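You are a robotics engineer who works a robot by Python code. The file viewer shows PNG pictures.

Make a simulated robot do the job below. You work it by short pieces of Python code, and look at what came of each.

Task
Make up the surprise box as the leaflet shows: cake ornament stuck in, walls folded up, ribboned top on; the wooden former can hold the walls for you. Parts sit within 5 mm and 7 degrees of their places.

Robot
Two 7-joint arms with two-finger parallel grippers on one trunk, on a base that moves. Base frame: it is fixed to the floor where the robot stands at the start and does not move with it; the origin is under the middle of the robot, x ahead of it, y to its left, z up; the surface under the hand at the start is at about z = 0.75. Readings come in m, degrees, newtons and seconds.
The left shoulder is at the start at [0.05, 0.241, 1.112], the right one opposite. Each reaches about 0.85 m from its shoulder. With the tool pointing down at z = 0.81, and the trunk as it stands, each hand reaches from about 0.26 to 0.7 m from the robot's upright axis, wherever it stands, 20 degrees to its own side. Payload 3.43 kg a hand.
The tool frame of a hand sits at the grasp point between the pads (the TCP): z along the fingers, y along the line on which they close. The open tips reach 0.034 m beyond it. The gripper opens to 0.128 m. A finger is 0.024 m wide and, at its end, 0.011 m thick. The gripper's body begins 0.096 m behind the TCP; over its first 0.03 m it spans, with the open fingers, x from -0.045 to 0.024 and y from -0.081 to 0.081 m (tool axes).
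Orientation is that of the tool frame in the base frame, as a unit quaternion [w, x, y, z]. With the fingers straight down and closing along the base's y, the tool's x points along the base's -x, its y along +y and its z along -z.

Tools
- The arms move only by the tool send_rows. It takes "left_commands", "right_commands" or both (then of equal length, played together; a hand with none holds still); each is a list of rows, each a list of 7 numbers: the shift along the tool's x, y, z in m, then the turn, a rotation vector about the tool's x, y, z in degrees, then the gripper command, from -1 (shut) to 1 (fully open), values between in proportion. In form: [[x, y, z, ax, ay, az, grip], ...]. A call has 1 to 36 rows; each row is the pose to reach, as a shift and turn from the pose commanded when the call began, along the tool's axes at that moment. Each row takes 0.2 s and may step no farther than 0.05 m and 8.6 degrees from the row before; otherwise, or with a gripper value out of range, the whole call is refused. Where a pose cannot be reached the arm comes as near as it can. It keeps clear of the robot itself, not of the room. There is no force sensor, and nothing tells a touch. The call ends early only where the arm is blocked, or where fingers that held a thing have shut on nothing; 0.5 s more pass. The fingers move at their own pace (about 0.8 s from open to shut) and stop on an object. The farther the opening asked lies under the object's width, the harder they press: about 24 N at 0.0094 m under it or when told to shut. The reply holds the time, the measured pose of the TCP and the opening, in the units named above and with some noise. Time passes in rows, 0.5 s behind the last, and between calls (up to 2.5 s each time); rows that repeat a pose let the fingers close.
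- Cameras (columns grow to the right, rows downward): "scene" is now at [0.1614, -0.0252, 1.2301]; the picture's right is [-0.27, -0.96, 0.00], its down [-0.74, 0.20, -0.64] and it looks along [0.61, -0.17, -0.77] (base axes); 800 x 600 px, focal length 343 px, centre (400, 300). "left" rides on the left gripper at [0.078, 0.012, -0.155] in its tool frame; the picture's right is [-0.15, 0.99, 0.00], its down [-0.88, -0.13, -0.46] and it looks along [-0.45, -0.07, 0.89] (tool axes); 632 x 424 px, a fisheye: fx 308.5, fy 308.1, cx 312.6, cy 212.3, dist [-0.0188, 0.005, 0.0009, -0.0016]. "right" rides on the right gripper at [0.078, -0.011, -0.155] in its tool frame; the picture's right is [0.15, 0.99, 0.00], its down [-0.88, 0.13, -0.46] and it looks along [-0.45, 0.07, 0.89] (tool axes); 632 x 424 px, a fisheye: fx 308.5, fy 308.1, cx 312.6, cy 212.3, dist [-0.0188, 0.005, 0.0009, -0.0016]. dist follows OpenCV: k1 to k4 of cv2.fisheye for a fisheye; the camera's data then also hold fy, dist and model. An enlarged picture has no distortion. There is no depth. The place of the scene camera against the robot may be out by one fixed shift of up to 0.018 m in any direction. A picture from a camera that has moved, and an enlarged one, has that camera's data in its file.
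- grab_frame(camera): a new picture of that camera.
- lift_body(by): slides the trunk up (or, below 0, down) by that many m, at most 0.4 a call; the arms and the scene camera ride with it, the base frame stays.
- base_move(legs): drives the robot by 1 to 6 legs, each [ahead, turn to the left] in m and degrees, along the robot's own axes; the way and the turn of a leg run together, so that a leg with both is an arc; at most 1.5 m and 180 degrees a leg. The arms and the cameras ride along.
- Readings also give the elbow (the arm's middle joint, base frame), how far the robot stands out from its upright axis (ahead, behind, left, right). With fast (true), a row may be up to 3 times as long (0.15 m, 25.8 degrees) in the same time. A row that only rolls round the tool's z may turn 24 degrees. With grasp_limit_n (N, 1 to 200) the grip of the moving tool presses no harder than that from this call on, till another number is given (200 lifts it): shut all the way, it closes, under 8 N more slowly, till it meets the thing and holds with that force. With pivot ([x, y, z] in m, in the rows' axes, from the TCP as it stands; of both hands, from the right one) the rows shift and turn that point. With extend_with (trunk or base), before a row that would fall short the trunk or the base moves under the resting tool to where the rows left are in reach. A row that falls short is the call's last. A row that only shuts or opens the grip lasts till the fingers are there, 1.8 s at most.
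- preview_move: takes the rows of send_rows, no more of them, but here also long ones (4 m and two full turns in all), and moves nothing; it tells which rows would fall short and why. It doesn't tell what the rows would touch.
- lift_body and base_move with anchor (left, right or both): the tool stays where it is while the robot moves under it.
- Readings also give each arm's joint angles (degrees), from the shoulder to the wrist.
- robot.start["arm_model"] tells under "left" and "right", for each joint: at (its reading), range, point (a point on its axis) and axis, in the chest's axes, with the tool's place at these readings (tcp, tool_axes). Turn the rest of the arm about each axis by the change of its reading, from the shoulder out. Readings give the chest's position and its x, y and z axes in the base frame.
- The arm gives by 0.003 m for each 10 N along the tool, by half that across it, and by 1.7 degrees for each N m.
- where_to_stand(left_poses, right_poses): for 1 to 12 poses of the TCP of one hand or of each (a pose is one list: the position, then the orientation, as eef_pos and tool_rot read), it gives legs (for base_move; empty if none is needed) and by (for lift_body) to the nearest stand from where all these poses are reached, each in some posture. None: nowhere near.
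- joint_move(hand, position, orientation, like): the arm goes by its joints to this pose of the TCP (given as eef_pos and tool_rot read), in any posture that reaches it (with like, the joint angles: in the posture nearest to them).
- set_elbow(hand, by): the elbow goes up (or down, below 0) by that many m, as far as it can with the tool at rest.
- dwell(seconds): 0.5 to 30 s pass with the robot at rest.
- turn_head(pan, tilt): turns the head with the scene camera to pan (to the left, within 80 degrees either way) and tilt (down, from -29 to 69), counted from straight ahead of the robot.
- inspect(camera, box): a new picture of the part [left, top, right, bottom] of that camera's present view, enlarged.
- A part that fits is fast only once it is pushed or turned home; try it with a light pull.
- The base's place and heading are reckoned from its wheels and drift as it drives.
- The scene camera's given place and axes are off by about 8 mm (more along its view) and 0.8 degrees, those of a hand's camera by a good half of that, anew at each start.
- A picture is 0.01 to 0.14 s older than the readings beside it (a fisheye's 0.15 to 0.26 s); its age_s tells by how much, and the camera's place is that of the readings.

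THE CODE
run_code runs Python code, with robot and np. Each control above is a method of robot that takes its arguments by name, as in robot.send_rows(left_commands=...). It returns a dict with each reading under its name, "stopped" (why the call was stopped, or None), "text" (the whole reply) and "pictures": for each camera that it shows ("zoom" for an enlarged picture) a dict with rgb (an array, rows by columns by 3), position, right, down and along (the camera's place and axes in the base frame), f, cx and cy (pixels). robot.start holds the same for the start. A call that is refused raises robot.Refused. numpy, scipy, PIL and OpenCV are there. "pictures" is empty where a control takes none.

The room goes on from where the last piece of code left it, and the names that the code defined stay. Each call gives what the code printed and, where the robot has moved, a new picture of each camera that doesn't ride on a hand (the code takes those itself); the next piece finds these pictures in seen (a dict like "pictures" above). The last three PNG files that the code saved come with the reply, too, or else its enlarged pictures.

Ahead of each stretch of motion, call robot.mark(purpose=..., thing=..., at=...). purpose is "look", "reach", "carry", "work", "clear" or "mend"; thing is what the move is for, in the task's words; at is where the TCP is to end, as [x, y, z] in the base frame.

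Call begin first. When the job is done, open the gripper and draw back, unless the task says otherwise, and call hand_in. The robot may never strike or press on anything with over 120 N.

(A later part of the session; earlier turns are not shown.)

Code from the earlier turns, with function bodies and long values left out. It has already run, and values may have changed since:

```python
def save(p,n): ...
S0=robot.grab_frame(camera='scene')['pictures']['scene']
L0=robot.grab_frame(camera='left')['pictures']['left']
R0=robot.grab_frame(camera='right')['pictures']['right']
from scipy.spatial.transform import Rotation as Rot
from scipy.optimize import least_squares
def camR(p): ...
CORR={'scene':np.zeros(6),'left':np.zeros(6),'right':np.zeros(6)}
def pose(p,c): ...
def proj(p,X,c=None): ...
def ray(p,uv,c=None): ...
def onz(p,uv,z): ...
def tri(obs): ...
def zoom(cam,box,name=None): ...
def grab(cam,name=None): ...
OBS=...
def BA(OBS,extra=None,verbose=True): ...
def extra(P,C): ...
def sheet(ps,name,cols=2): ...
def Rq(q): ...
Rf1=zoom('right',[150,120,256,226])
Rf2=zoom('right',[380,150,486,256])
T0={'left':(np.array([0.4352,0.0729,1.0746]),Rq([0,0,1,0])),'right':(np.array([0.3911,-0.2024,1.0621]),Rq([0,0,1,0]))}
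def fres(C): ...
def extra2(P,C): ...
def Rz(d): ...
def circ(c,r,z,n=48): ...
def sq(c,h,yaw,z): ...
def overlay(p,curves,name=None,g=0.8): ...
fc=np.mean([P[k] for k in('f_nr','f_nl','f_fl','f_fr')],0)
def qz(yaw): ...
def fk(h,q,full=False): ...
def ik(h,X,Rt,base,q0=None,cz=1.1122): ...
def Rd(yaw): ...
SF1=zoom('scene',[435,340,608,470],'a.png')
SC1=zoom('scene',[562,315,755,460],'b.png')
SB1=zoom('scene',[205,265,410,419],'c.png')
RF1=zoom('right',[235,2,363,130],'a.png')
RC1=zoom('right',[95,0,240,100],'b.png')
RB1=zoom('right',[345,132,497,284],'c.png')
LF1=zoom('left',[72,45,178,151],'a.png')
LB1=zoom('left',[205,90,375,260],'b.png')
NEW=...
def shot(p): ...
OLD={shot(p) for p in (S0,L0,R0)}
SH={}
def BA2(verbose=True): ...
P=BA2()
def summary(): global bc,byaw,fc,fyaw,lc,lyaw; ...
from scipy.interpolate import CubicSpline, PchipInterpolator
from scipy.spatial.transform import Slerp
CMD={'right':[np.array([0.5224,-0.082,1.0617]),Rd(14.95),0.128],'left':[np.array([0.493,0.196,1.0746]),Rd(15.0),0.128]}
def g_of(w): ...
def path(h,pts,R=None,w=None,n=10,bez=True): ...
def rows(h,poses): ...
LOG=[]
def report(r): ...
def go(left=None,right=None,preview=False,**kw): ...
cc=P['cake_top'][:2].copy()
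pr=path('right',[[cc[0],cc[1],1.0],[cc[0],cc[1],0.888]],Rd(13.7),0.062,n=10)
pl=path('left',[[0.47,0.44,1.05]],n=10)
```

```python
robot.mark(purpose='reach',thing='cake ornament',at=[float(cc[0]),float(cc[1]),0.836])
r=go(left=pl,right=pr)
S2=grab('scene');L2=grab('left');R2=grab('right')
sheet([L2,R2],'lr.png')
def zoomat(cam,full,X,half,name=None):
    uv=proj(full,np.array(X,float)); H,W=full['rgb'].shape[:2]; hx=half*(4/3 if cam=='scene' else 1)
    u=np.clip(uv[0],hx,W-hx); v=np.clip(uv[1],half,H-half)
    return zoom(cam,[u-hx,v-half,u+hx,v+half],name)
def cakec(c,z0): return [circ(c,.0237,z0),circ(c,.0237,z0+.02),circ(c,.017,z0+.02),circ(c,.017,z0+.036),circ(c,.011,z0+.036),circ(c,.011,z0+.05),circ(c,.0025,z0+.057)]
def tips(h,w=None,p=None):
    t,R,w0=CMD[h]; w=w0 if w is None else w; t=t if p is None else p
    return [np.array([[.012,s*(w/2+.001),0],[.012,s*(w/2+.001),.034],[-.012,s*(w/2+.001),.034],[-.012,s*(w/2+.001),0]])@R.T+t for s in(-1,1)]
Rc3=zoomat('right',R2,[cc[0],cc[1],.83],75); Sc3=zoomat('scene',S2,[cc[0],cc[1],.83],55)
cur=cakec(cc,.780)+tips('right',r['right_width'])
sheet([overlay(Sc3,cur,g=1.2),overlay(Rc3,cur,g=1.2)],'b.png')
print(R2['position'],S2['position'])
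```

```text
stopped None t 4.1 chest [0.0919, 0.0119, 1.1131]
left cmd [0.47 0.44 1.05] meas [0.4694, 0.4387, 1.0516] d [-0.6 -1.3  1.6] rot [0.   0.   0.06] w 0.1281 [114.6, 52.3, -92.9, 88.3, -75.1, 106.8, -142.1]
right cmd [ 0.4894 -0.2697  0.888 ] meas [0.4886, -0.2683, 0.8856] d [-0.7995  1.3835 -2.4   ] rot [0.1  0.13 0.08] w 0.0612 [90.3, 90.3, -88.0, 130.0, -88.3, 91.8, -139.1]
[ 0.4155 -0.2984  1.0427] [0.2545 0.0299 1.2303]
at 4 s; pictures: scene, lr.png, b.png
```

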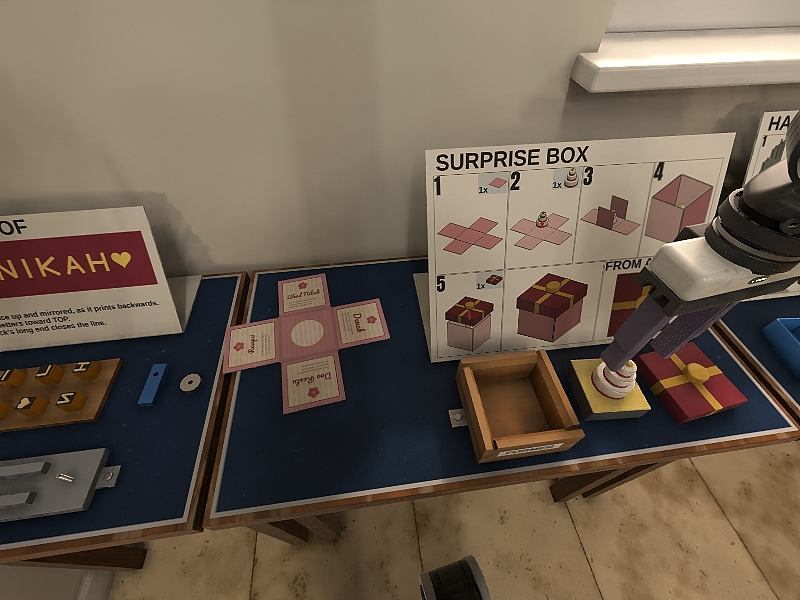

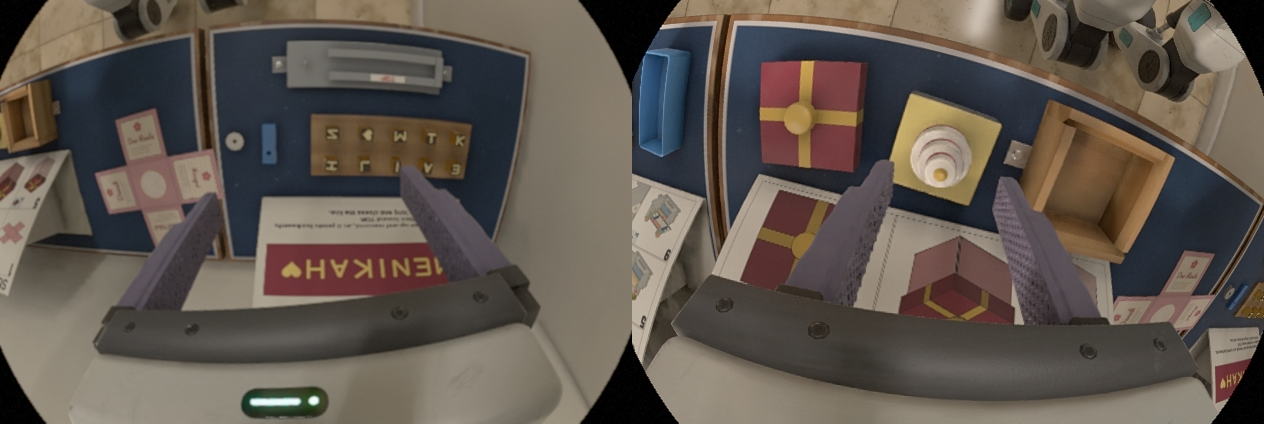

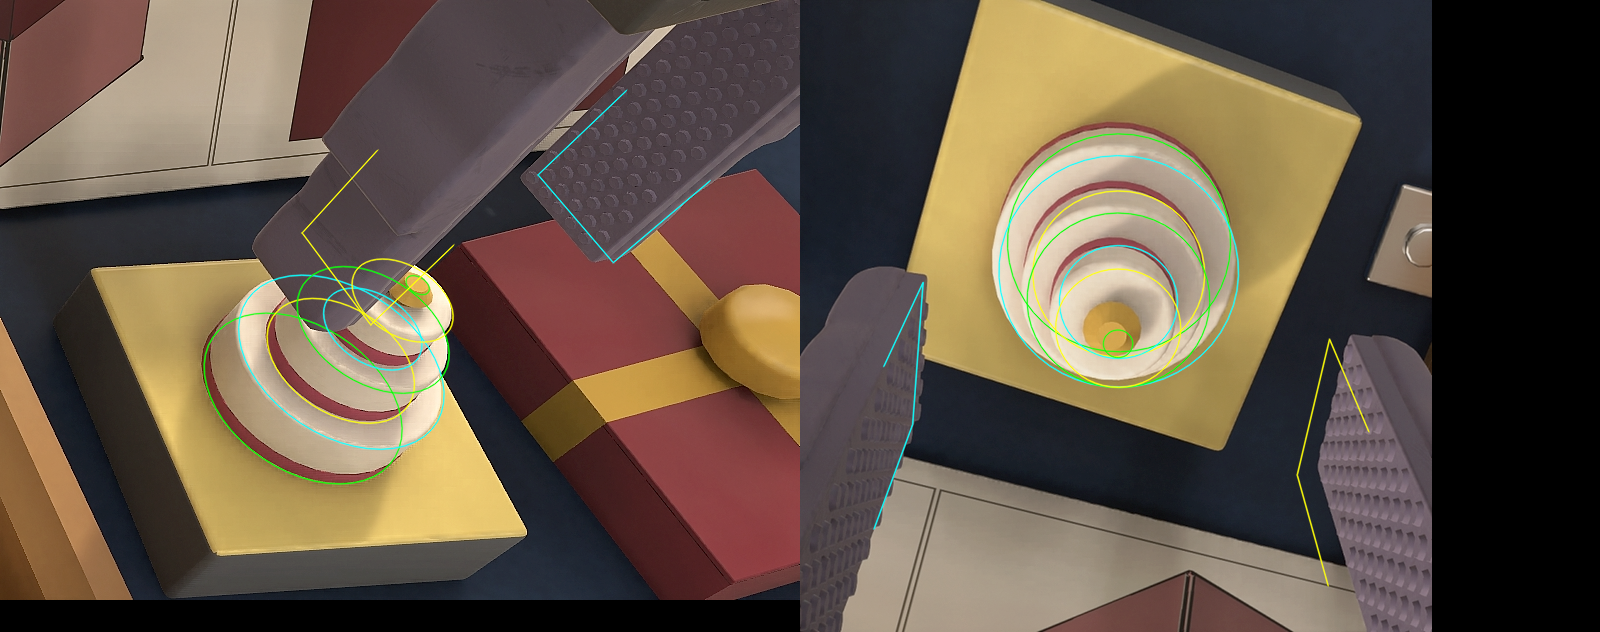

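```python
R2=grab('right');S2=grab('scene');print(R2['position'])
RC2=zoom('right',[240,80,400,240]);RF2=zoom('right',[375,92,552,269]);RL2=zoom('right',[118,50,248,180])
Sc3=zoomat('scene',S2,[cc[0],cc[1],.83],55)
cur=cakec(cc,.780)+tips('right',r['right_width'])
sheet([overlay(RC2,tips('right',r['right_width']),g=1.2),RF2],'a.png');save(RL2,'b.png');overlay(Sc3,tips('right',r['right_width']),'c.png')
for p,pre in ((RC2,'st_'),(RC2,'cake'),(RF2,'f_'),(RL2,'lid_')):
    print({k:proj(p,P[k]).round(1).tolist() for k in P if k.startswith(pre)})
print(robot.grab_frame(camera='right')['text'])
```

```text
[ 0.4155 -0.2984  1.0427]
{'st_nr': [162.8, 87.1], 'st_nl': [505.3, 209.2], 'st_fl': [375.9, 509.4], 'st_fr': [68.4, 413.6]}
{'cake_top': [276.1, 405.0]}
{'f_nr': [184.9, 160.7], 'f_nl': [537.9, 267.7], 'f_fl': [325.4, 566.1], 'f_fr': [32.5, 497.7], 'f_nl_b': [410.3, 227.9], 'f_nr_b': [120.1, 140.5], 'f_floor_fr': [47.1, 410.1]}
{'lid_nl': [548.8, 186.5], 'lid_nr': [97.7, 113.8], 'lid_fl': [543.2, 593.6], 'lid_fr': [168.1, 542.7], 'lid_nl_b': [571.3, 186.6]}
taken
at 4 s; pictures: a.png, b.png, c.png
```

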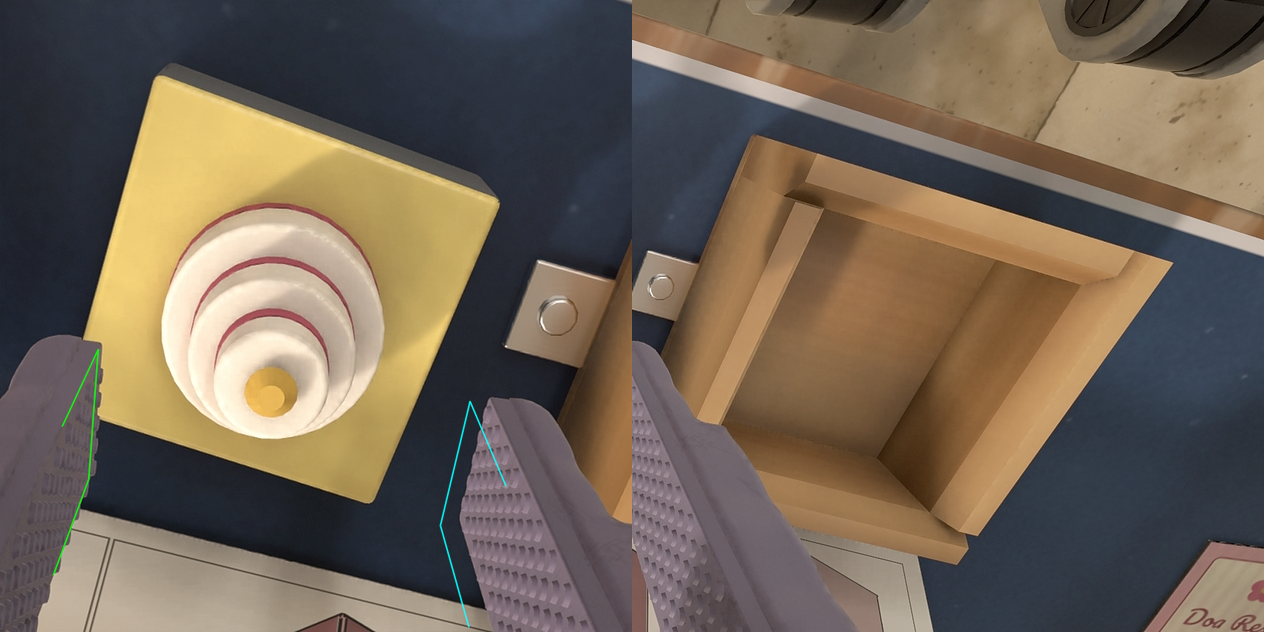

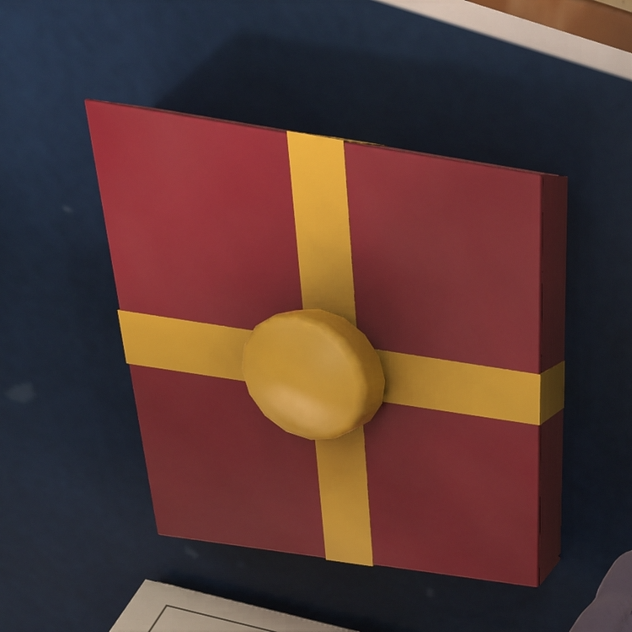

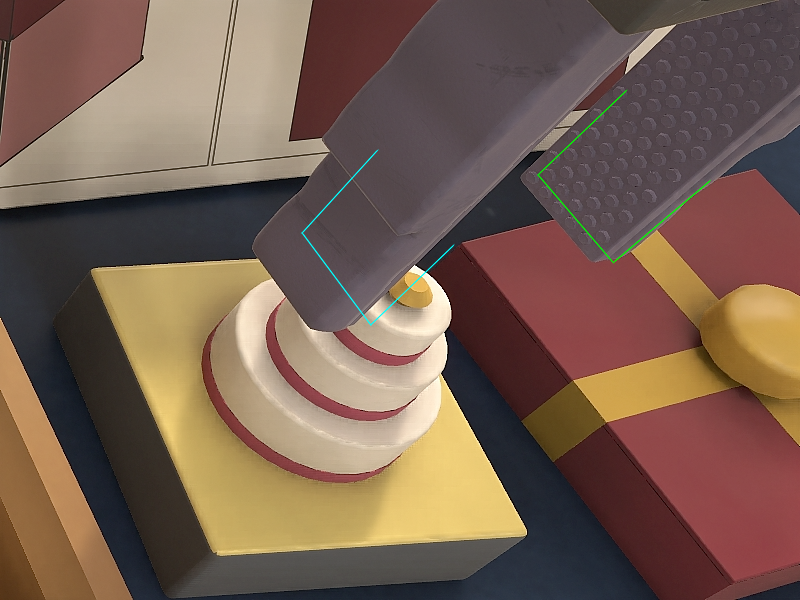

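```python
NEW={'st_nr':[(RC2,(156,74))],'st_nl':[(RC2,(500,202))],'st_fl':[(RC2,(372,505))],'cake_top':[(RC2,(270,399))],
'f_nr':[(RF2,(183,153))],'f_nl':[(RF2,(542,263))],'f_fl':[(RF2,(326,565))],'f_nr_b':[(RF2,(120,134))],
'lid_nl':[(RL2,(542,173))],'lid_nr':[(RL2,(84,100))],'lid_fl':[(RL2,(538,587))],'lid_fr':[(RL2,(158,534))],'lid_nl_b':[(RL2,(568,176))]}
for k in NEW: OBS[k]=OBS[k]+NEW[k]
P=BA2(); summary()
OFF={'right':np.array([.078,-.011,-.155]),'left':np.array([.078,.012,-.155])}
RTC={h:T0[h][1].T@camR(p) for h,p in (('left',L0),('right',R0))}
def toolpose(p):
    h=p['cam']; R=camR(p)@RTC[h].T; return np.array(p['position'])-R@OFF[h],R
def pnp(obs,cam):
    def res(x):
        return np.r_[np.concatenate([(proj(p,X,CORR[cam]+x)-uv)/1.5 for p,X,uv in obs]),x/np.array([.002]*3+[np.radians(.2)]*3)]
    s=least_squares(res,np.zeros(6),x_scale=.001); print('pnp',s.x[:3]*1000,np.degrees(s.x[3:]),'rms',np.sqrt(np.mean(s.fun[:-6]**2))*1.5); return s.x
def intool(p,X,dx):
    o1,R1_=pose(p,CORR[p['cam']]+dx); o0,R0_=pose(p,CORR[p['cam']]); t,R=toolpose(p)
    return ((np.array(X)-o1)@R1_@R0_.T+o0-t)@R
dx=pnp([(o[0][0],P[k],o[0][1]) for k,o in NEW.items()],'right')
print(toolpose(R2)[0],'cake in tool',intool(R2,P['cake_top'],dx),intool(R2,np.mean([P['st_'+k] for k in('nr','nl','fl','fr')],0),dx))
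def ontoolz(p,uv,z):
    o,d=ray(p,uv); t,R=toolpose(p); o=(o-t)@R; d=d@R; return o+d*(z-o[2])/d[2]
print(ontoolz(RC2,(101,341),.034),ontoolz(RC2,(489,397),.034),ontoolz(RC2,(460,522),.034))
print(ontoolz(Rf1,(400,250),.034),ontoolz(Rf1,(402,421),.034),ontoolz(Rf2,(188,227),.034),ontoolz(Rf2,(136,385),.034))
```

```text
scene [ 0.0016 -0.0113  0.0201] [0.1508 0.5089 0.099 ]
left [ 0.0034 -0.0033 -0.0084] [ 0.1643 -0.0124 -0.3682]
right [ 0.0001 -0.0007  0.0125] [-0.2719 -0.1625  0.0786]
drift [-0.0006 -0.002  -0.0045]
left [0.3575 0.0837 1.2298] [ 0.0003  0.0004 -0.0001] [ 0.0048 -0.0107 -0.01  ]
left [0.4145 0.1871 1.2301] [-0.0005 -0.      0.0002] [-0.0121  0.003  -0.0032]
right [ 0.3133 -0.2139  1.2172] [-0.0005  0.     -0.0002] [ 0.0003 -0.0106  0.0029]
right [ 0.4155 -0.2984  1.0427] [0.0005 0.0004 0.0013] [-0.0205  0.0115 -0.0356]
right [ 0.4497 -0.1127  1.2167] [ 0.0002 -0.0003 -0.0006] [0.0128 0.0002 0.0429]
scene [ 0.1614 -0.0252  1.2301] [-0.0002  0.0001 -0.0004] [ 0.0221 -0.0101 -0.0109]
scene [0.2542 0.03   1.23  ] [ 0.0004  0.0001 -0.0001] [-0.0273  0.0184  0.014 ]
f_nr [ 0.4085 -0.196   0.8082] [1.5, 0.4, 1.0, 0.5, 0.4, 0.8, 1.1]
f_nl [ 0.3939 -0.0758  0.8088] [1.1, 0.7, 0.6, 0.9, 1.3, 0.6, 0.4]
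f_fl [ 0.5135 -0.0614  0.8087] [1.5, 1.6, 1.7, 1.1, 0.5, 1.5, 0.6]
f_fr [ 0.5281 -0.1811  0.8086] [1.3, 0.6, 0.1, 0.3, 0.2, 1.3]
f_nl_b [ 0.394  -0.0764  0.7518] [0.5, 1.2, 0.0, 0.7, 0.4]
f_nr_b [ 0.4085 -0.1956  0.7514] [0.8, 0.9, 0.7, 0.5]
br_f [ 0.4629 -0.0457  0.7543] [1.2, 0.8, 1.1, 0.2, 0.8, 1.4]
br_n [ 0.4397 -0.0485  0.7539] [0.1, 1.1, 0.5, 0.2, 0.6, 0.2]
f_floor_fr [ 0.5124 -0.1694  0.7565] [1.1, 1.4, 0.5, 1.7, 1.1]
st_nr [ 0.4513 -0.3119  0.7793] [1.2, 0.6, 0.2, 0.8, 0.1, 1.5]
st_nl [ 0.447  -0.233   0.7801] [0.9, 1.4, 0.8, 0.8, 0.6, 1.8, 1.3]
st_fl [ 0.5256 -0.2288  0.78  ] [1.6, 0.4, 1.1, 1.0, 1.9, 0.8, 0.7]
st_fr [ 0.5307 -0.3087  0.778 ] [0.5, 0.9, 1.1]
cake_top [ 0.4888 -0.2705  0.8371] [2.2, 1.1, 2.1, 1.0, 1.4, 1.4]
lid_nl [ 0.4406 -0.3605  0.774 ] [1.9, 1.2, 1.9, 1.2, 0.7, 1.1]
lid_nr [ 0.464  -0.4556  0.7743] [0.9, 0.8, 0.5, 0.3, 0.5]
lid_fl [ 0.5354 -0.3374  0.7748] [0.3, 1.0, 0.9, 0.4, 0.9, 0.5]
lid_fr [ 0.5588 -0.4326  0.7741] [0.3, 0.9, 0.6, 1.0, 0.5]
lid_nl_b [ 0.4403 -0.3603  0.7524] [1.6, 0.8, 2.5, 1.3, 0.7, 1.4]
b_doa_l [0.4612 0.1846 0.7526] [0.7, 0.7, 0.2, 0.3, 0.4, 0.7]
b_doa_r [0.4815 0.1001 0.7521] [0.4, 0.3, 0.7, 0.6, 0.4, 0.5]
b_den_n [0.5856 0.0366 0.7524] [0.6, 0.7, 0.3, 0.3, 0.3]
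b_den_f [0.6702 0.0571 0.7522] [0.9, 0.3, 0.5, 0.3, 0.6, 1.0]
b_ak_r [0.7334 0.161  0.7525] [0.4, 0.4, 0.5, 0.5, 0.5]
b_ak_l [0.7127 0.2452 0.7526] [0.6, 0.5, 0.8, 0.8, 0.4]
b_re_n [0.5248 0.2886 0.7523] [0.6, 0.5, 0.4, 0.0, 0.6, 0.2]
b_re_f [0.6093 0.309  0.7523] [0.4, 0.5, 0.5, 0.4]
fl_doa [0.4924 0.1474 0.753 ] [0.4, 0.3, 0.3, 0.2, 0.1, 0.4]
fl_den [0.6226 0.068  0.7524] [0.4, 0.6, 0.3, 0.1, 0.5]
fl_ak [0.702  0.1982 0.7524] [1.0, 0.6, 0.2, 0.8, 0.1]
fl_re [0.5718 0.2779 0.7521] [0.9, 0.5, 3.1, 0.3, 1.0, 0.3]
former (array([ 0.461 , -0.1286,  0.8086]), np.float64(6.965069591515402), np.float64(0.12043405524447698), np.float64(0.12088490599885676)) 
lid (array([ 0.4997, -0.3965,  0.7743]), np.float64(13.736231031953473), np.float64(0.09756088572085186), np.float64(0.09795159239855565)) 
blank [0.5973 0.1728 0.7524] 13.623391855897175 
cake [ 0.4888 -0.2705  0.8371] [ 0.4886 -0.2706  0.7794]
pnp [0.6396 0.2555 1.3245] [-0.0422 -0.0074 -0.0617] rms 0.652428348779966
[ 0.4879 -0.2687  0.8874] cake in tool [ 0.0003 -0.0028  0.0494] [ 0.0003 -0.003   0.1071]
[ 0.012  -0.0325  0.034 ] [0.0115 0.0335 0.034 ] [-0.0126  0.0337  0.034 ]
[ 0.0119 -0.0642  0.034 ] [-0.0108 -0.0643  0.034 ] [0.0115 0.0655 0.034 ] [-0.0116  0.0654  0.034 ]
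at 4 s; pictures: none, as the robot has not moved
```

```python
def rel(h,v): return CMD[h][0]+CMD[h][1]@np.array(v,float)
tgt=rel('right',[0.0003,-0.003,0.0513])
robot.mark(purpose='reach',thing='cake ornament',at=[float(v) for v in tgt])
pr=path('right',[rel('right',[0.0003,-0.003,0.02]),tgt],w=0.05,n=5)
pr+=[(tgt,CMD['right'][1],0.0)]
r=go(right=pr,grasp_limit_n=20)
S3=grab('scene');R3=grab('right')
Rc3=zoom('right',[240,120,400,280]); Sc3=zoomat('scene',S3,[cc[0],cc[1],.81],50)
sheet([Sc3,Rc3],'b.png'); print(toolpose(R3)[0])
```

```text
stopped None t 6.5 chest [0.0919, 0.0118, 1.1131]
left cmd [0.47 0.44 1.05] meas [0.4695, 0.4384, 1.0517] d [-0.5 -1.6  1.7] rot [0.   0.   0.06] w 0.1281 [114.6, 52.3, -92.9, 88.3, -75.1, 106.8, -142.0]
right cmd [ 0.4898 -0.2727  0.8367] meas [0.4877, -0.2724, 0.8356] d [-2.1185  0.2692 -1.1   ] rot [ 0.03 -0.23 -0.26] w 0.0325 [83.9, 90.6, -92.5, 129.6, -95.5, 83.3, -139.2]
[ 0.4892 -0.2724  0.8377]
at 6 s; pictures: scene, b.png
```

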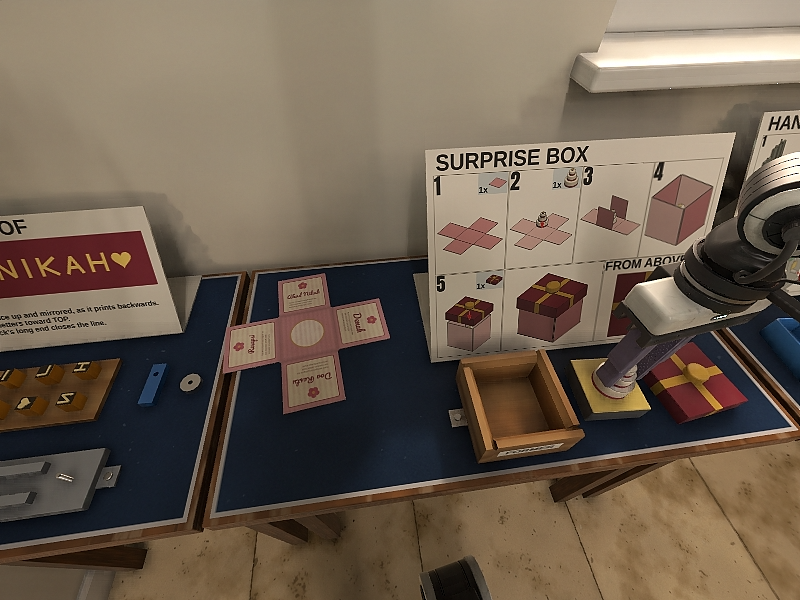

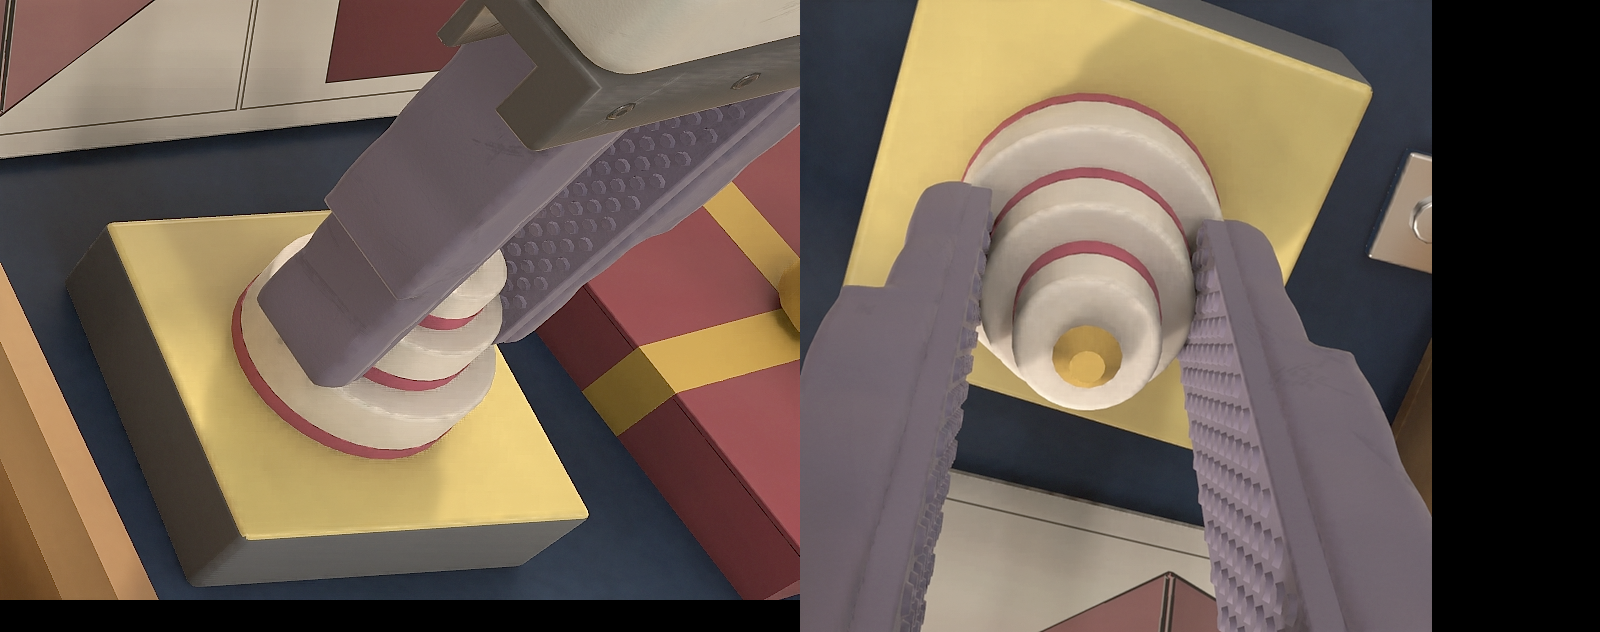

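```python
p0=CMD['right'][0]
pr=path('right',[p0+[0,0.001,0.022],[0.487,-0.25,0.888],[0.484,-0.15,0.91],[0.505,0.0,0.90],[0.578,0.148,0.862],[bc[0],bc[1],0.828]],Rd(13.65),n=17,bez=False)
rr=go(right=pr,preview=True)
if 'every row is in reach' in rr['text']:
    robot.mark(purpose='carry',thing='cake ornament',at=[float(bc[0]),float(bc[1]),0.807])
    r=go(right=pr)
    S4=grab('scene');R4=grab('right');L4=grab('left')
    RB4=zoom('right',[170,30,470,330],'a.png'); SB4=zoomat('scene',S4,[bc[0],bc[1],.78],50); LB4=zoomat('left',L4,[bc[0],bc[1],.78],53)
    sheet([SB4,LB4],'b.png'); print(toolpose(R4)[0]); save(R4,'c.png')
```

```text
every row is in reach
stopped None t 10.3 chest [0.0931, 0.0124, 1.1077]
left cmd [0.47 0.44 1.05] meas [0.4695, 0.4383, 1.0518] d [-0.5 -1.7  1.8] rot [0.   0.   0.06] w 0.1281 [114.9, 52.1, -92.8, 87.9, -74.9, 107.3, -142.1]
right cmd [0.5973 0.1728 0.828 ] meas [0.5979, 0.1746, 0.8268] d [ 0.6099  1.7814 -1.2   ] rot [ 0.03 -0.23 -0.21] w 0.0322 [86.7, 0.0, -93.7, 58.8, -90.9, 85.1, -119.6]
[0.5989 0.1734 0.8278]
at 10 s; pictures: scene, a.png, b.png, c.png
```

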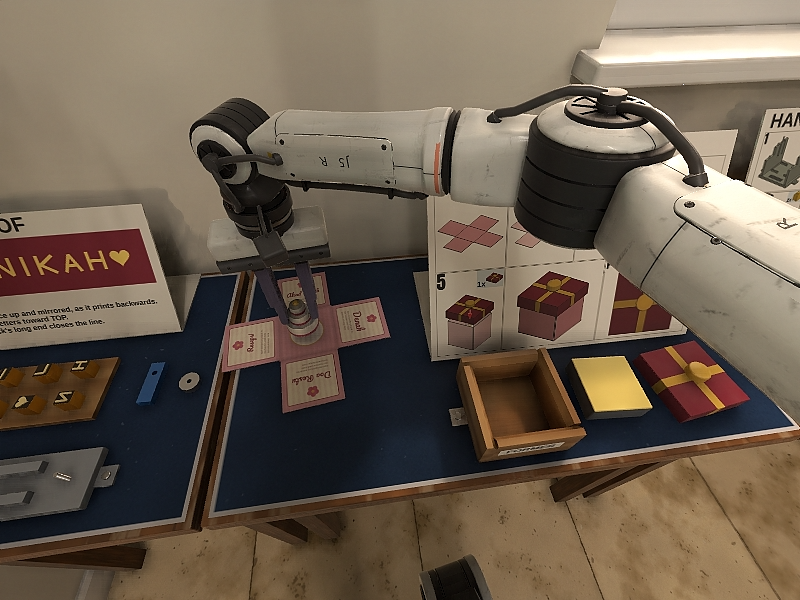

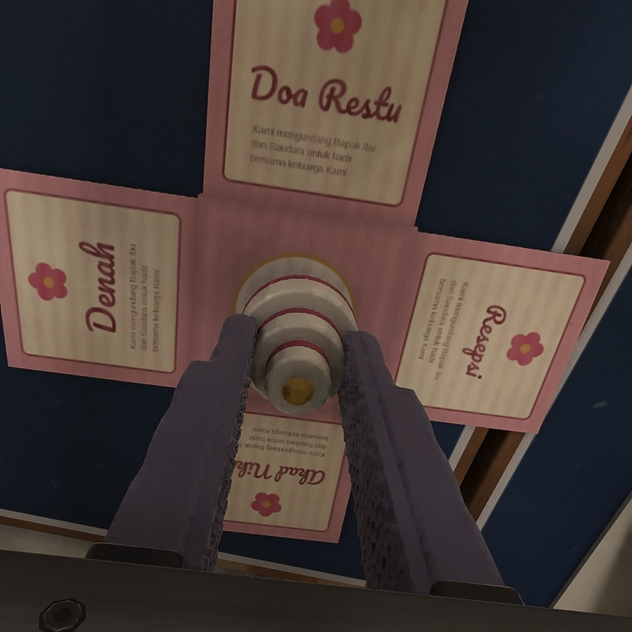

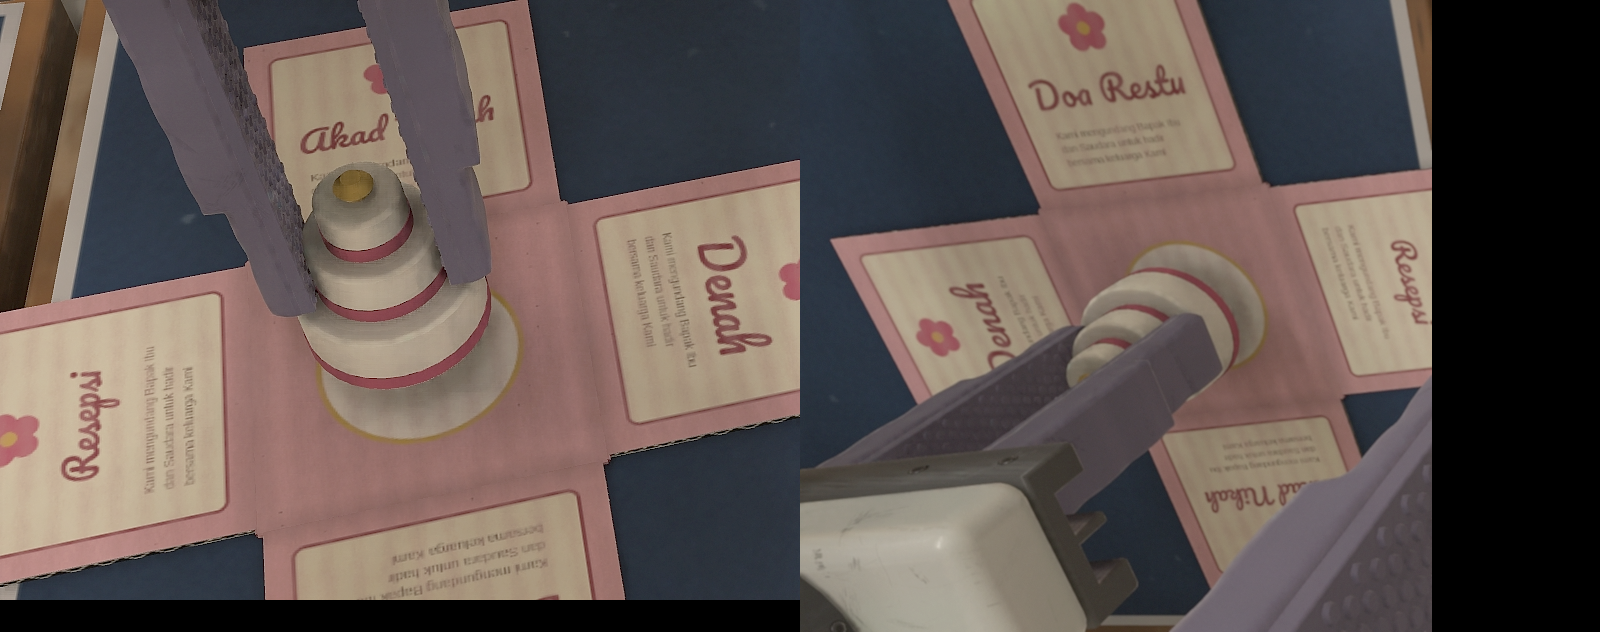

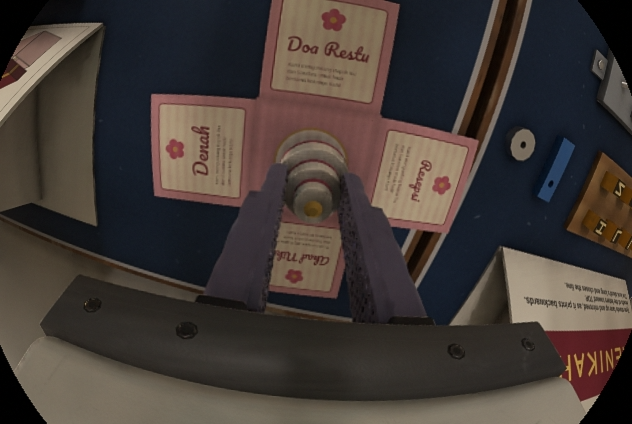

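```python
def BP(x,y,z=0): return bc+Rz(byaw)@np.array([x,y,z])
print({k:((P[k]-bc)@Rz(byaw)).round(4).tolist() for k in P if k.startswith('b_') or k.startswith('fl_')})
print('base corners',[((onz(SB1,uv,bc[2])-bc)@Rz(byaw)).round(4) for uv in ((494,162),(521,328),(292,378),(286,202))],[((onz(LB1,uv,bc[2])-bc)@Rz(byaw)).round(4) for uv in ((409,254),(429,425),(253,443),(219,276))])
oR=[(RB4,P['fl_doa'],(337,24)),(RB4,P['fl_den'],(48,282)),(RB4,P['fl_re'],(525,348)),(RB4,P['fl_ak'],(266,504)),(RB4,P['b_re_n'],(610,261)),(RB4,P['b_re_f'],(536,434)),(RB4,P['b_ak_l'],(339,542)),(RB4,P['b_den_f'],(12,367))]
dR=pnp(oR,'right'); print('blank centre in tool',intool(R4,bc,dR),'x axis',intool(R4,BP(.1,0),dR)-intool(R4,bc,dR),'y axis',intool(R4,BP(0,.1),dR)-intool(R4,bc,dR))
print('cake top in tool',ontoolz(RB4,(298,396),-0.001))
SB4w=zoom('scene',[205,265,410,419],'a.png')
Rc4=zoom('right',[260,120,366,226])
t,R=toolpose(R4)
def cake_tool(t,R,c): return [ (np.c_[cv[:,0],cv[:,1],-cv[:,2]]+c)@R.T+t for cv in cakec([0,0],0)]
sheet([overlay(Rc4,cake_tool(t,R,np.array([0.0,0.0005,0.0565])),g=1),Rc4],'b.png')
```

```text
{'b_doa_l': [-0.1295, 0.0435, 0.0002], 'b_doa_r': [-0.1296, -0.0434, -0.0003], 'b_den_n': [-0.0435, -0.1296, -0.0], 'b_den_f': [0.0436, -0.1297, -0.0002], 'b_ak_r': [0.1295, -0.0435, 0.0001], 'b_ak_l': [0.1292, 0.0432, 0.0002], 'b_re_n': [-0.0432, 0.1296, -0.0001], 'b_re_f': [0.0437, 0.1295, -0.0001], 'fl_doa': [-0.1079, 0.0, 0.0006], 'fl_den': [-0.0001, -0.1078, -0.0], 'fl_ak': [0.1078, 0.0, -0.0], 'fl_re': [-0.0, 0.1082, -0.0003]}
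base corners [array([ 0.0452, -0.0451,  0.    ]), array([-0.044 , -0.0448,  0.    ]), array([-0.0446,  0.0461,  0.    ]), array([0.0451, 0.0458, 0.    ])] [array([-0.0451,  0.0458,  0.    ]), array([0.0446, 0.0457, 0.    ]), array([ 0.0443, -0.0455,  0.    ]), array([-0.0449, -0.0455,  0.    ])]
pnp [ 1.2025 -0.9836 -1.2033] [ 0.0223 -0.0287  0.0224] rms 0.8918587736545878
blank centre in tool [ 0.0002 -0.001   0.076 ] x axis [-0.1     0.0001  0.0001] y axis [ 0.0001  0.1    -0.    ]
cake top in tool [-0.0001  0.0006 -0.001 ]
at 10 s; pictures: a.png, b.png
```

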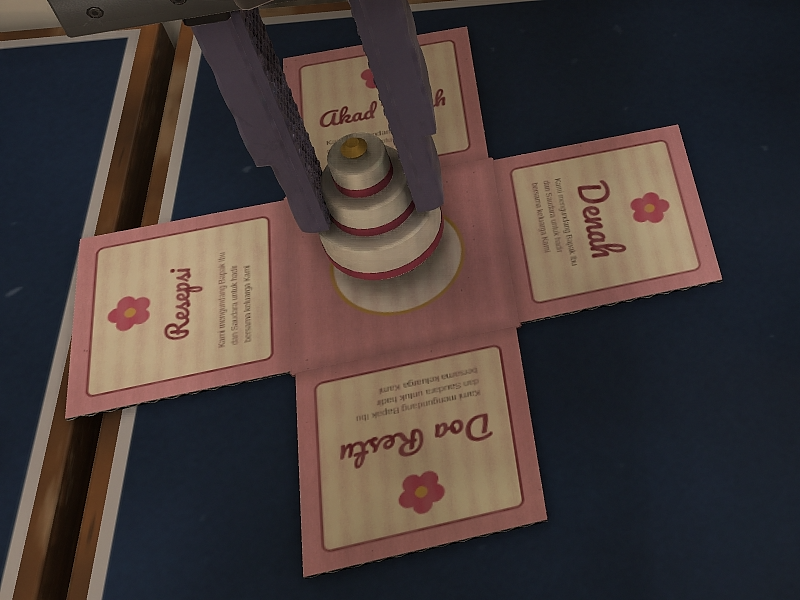

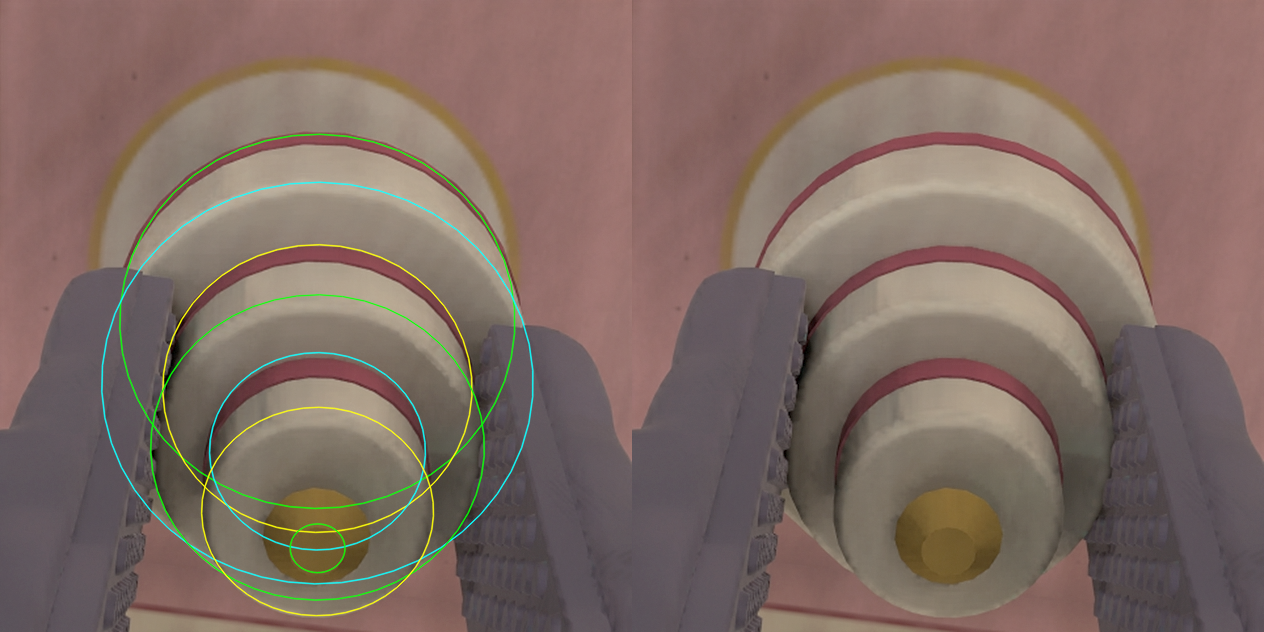

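```python
oS=[(SB4w,P['fl_doa'],(421,492)),(SB4w,P['fl_den'],(650,208)),(SB4w,P['fl_re'],(129,313)),(SB4w,P['b_re_n'],(65,418)),(SB4w,P['b_re_f'],(80,238)),(SB4w,P['b_ak_l'],(283,58)),(SB4w,P['b_ak_r'],(467,27)),(SB4w,P['b_den_f'],(678,124)),(SB4w,P['b_den_n'],(722,279)),(SB4w,P['b_doa_l'],(303,576)),(SB4w,P['b_doa_r'],(547,520))]
dS=pnp(oS,'scene')
def tri2(obs):
    A=np.zeros((3,3));b=np.zeros(3); rs=[]
    for p,uv,dx in obs:
        o,d=ray(p,uv,CORR[p['cam']]+dx); M=np.eye(3)-np.outer(d,d); A+=M;b+=M@o; rs.append((M,o))
    X=np.linalg.solve(A,b); return X,[round(float(np.linalg.norm(M@(X-o)))*1000,2) for M,o in rs]
X,e=tri2([(SB4w,(352,141),dS),(Rc4,(317,551),dR)]); print((X-bc)@Rz(byaw),e)
X,e=tri2([(SB4,(350,179),dS),(Rc4,(317,551),dR)]); print((X-bc)@Rz(byaw),e)
def overlay2(p,dx,curves,name=None,g=0.8):
    c=CORR[p['cam']].copy(); CORR[p['cam']]=c+dx
    try: return overlay(p,curves,name,g)
    finally: CORR[p['cam']]=c
overlay2(SB4,dS,cakec(BP(0.0002,0.0016),bc[2]+.0195)+[circ(bc,.027,bc[2])],'a.png');
```

```text
pnp [0.3631 0.2677 0.2187] [-0.0169  0.0132  0.0068] rms 0.3039676974986455
[-0.0007  0.0013  0.0787] [0.14, 0.14]
[0.0008 0.0017 0.0758] [0.06, 0.06]
at 10 s; pictures: a.png
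```

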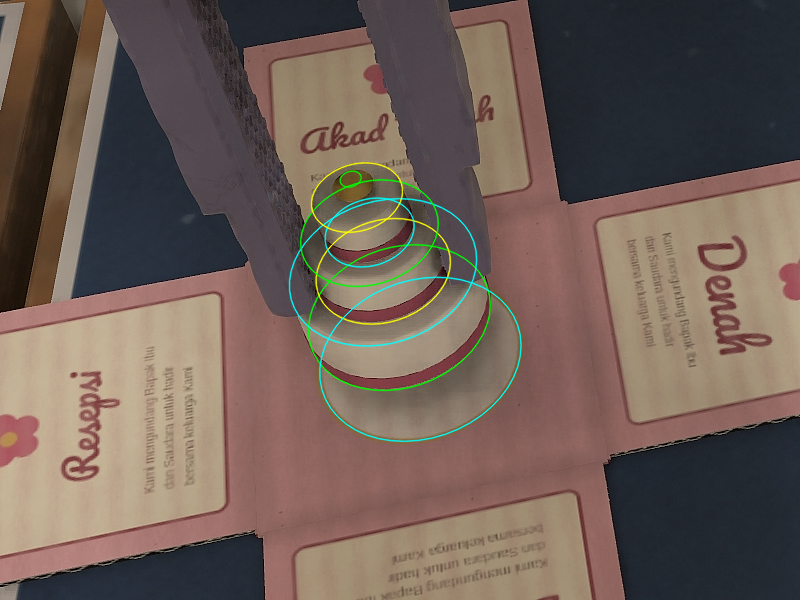

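```python
touch=rel('right',[0.0002,-0.0016,0.0195]); press=rel('right',[0.0002,-0.0016,0.0255]); Rr=CMD['right'][1]
robot.mark(purpose='work',thing='cake ornament',at=[float(v) for v in touch])
pr=[(rel('right',[0.0002,-0.0012,0.004]),Rr,0),(rel('right',[0.0002,-0.0016,0.010]),Rr,0),(rel('right',[0.0002,-0.0016,0.0155]),Rr,0),(touch,Rr,0),((touch+press)/2,Rr,0)]+[(press,Rr,0)]*4
r=go(right=pr)
S5=grab('scene');R5=grab('right');print(toolpose(R5)[0])
Rc5=zoom('right',[260,120,366,226]);SB5=zoomat('scene',S5,[bc[0],bc[1],.78],50)
sheet([SB5,Rc5],'a.png'); RB5=zoom('right',[170,30,470,330],'b.png')
```

```text
stopped None t 12.1 chest [0.092, 0.0126, 1.108]
left cmd [0.47 0.44 1.05] meas [0.4689, 0.438, 1.0523] d [-1.1 -2.   2.3] rot [ 0.01 -0.11  0.06] w 0.1281 [114.9, 52.1, -92.8, 87.9, -74.9, 107.3, -142.1]
right cmd [0.5975 0.1712 0.8025] meas [0.5971, 0.1706, 0.8076] d [-0.3733 -0.6166  5.1   ] rot [ 0.03 -0.23 -0.21] w 0.0322 [84.9, 0.2, -94.7, 58.9, -92.0, 83.4, -119.5]
[0.5966 0.1709 0.808 ]
at 12 s; pictures: scene, a.png, b.png
```

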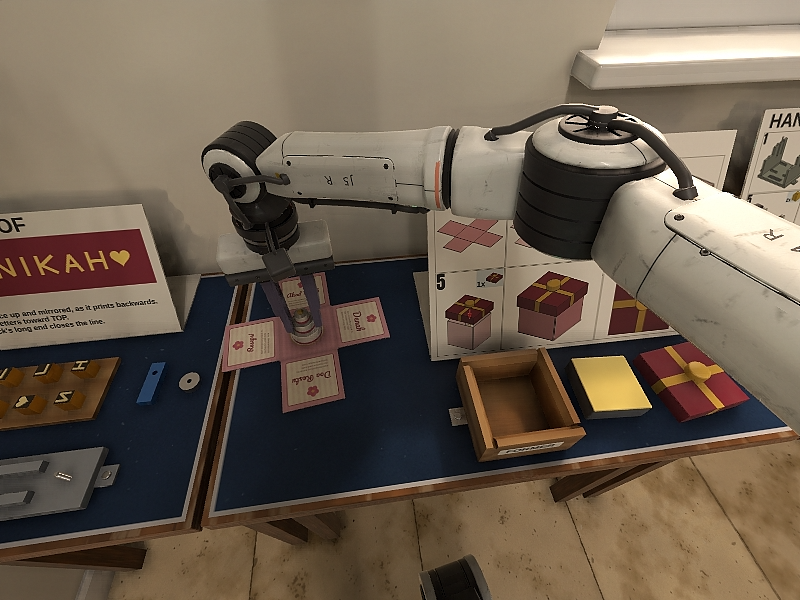

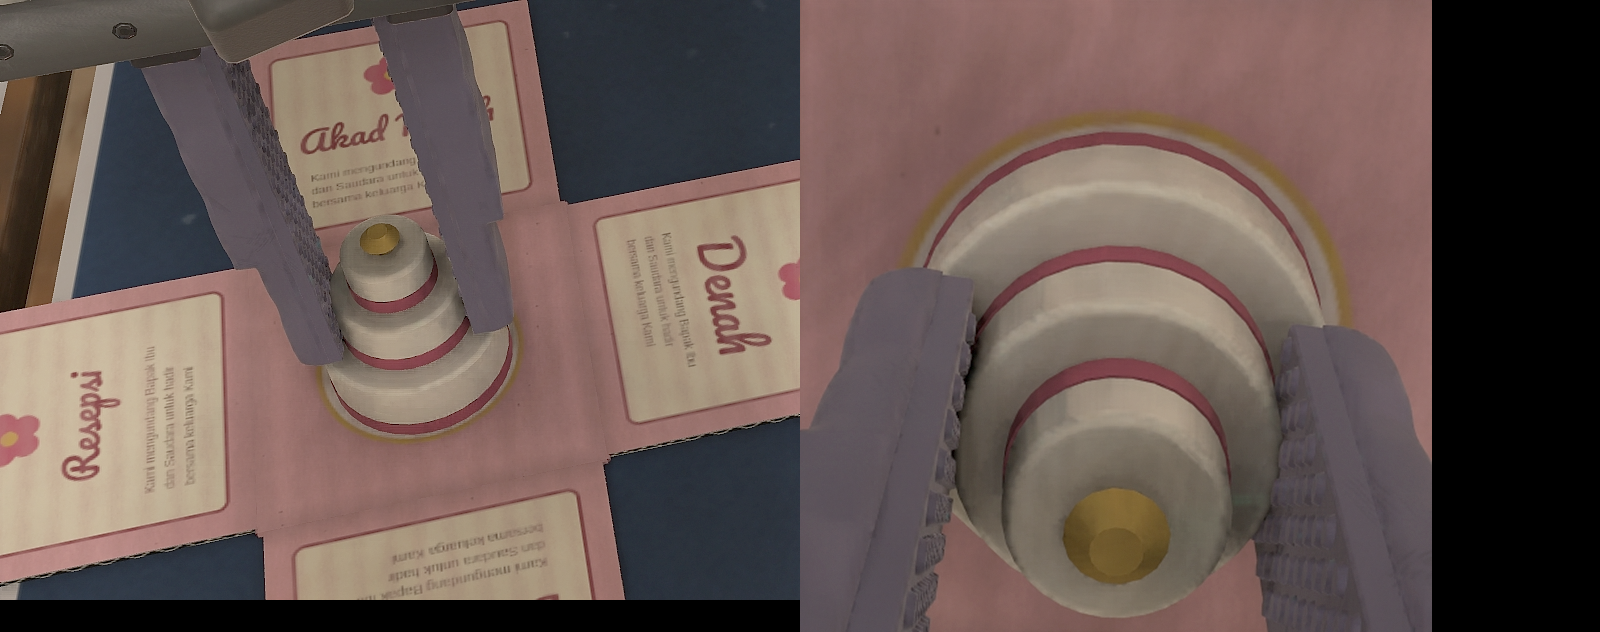

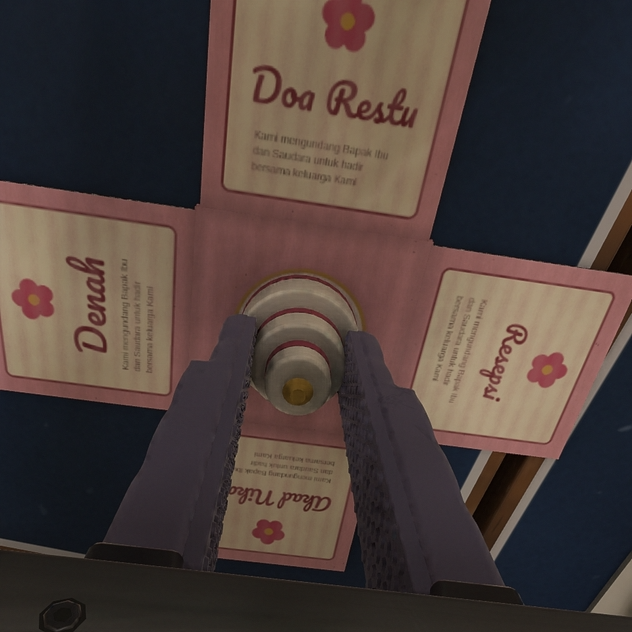

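```python
p0=CMD['right'][0]; tgt=p0+[-0.004,-0.001,0.05]
robot.mark(purpose='carry',thing='surprise box with cake ornament',at=[float(v) for v in tgt])
r=go(right=path('right',[p0+[0,0,0.03],tgt],n=6))
S6=grab('scene');R6=grab('right');L6=grab('left');print(toolpose(R6)[0])
SB6=zoom('scene',[195,250,410,411],'a.png'); RB6=zoom('right',[170,30,470,330],'b.png')
```

```text
stopped None t 13.6 chest [0.0922, 0.0126, 1.1066]
left cmd [0.47 0.44 1.05] meas [0.4699, 0.4373, 1.0525] d [-0.1 -2.7  2.5] rot [0.   0.   0.06] w 0.1281 [115.0, 52.1, -92.8, 87.9, -74.9, 107.3, -142.1]
right cmd [0.5935 0.1702 0.8525] meas [0.5942, 0.1698, 0.8528] d [ 0.7267 -0.4166  0.3   ] rot [ 0.03 -0.23 -0.21] w 0.0322 [89.1, 1.4, -92.4, 61.9, -89.7, 87.4, -118.0]
[0.5946 0.1708 0.8533]
at 14 s; pictures: scene, a.png, b.png
```

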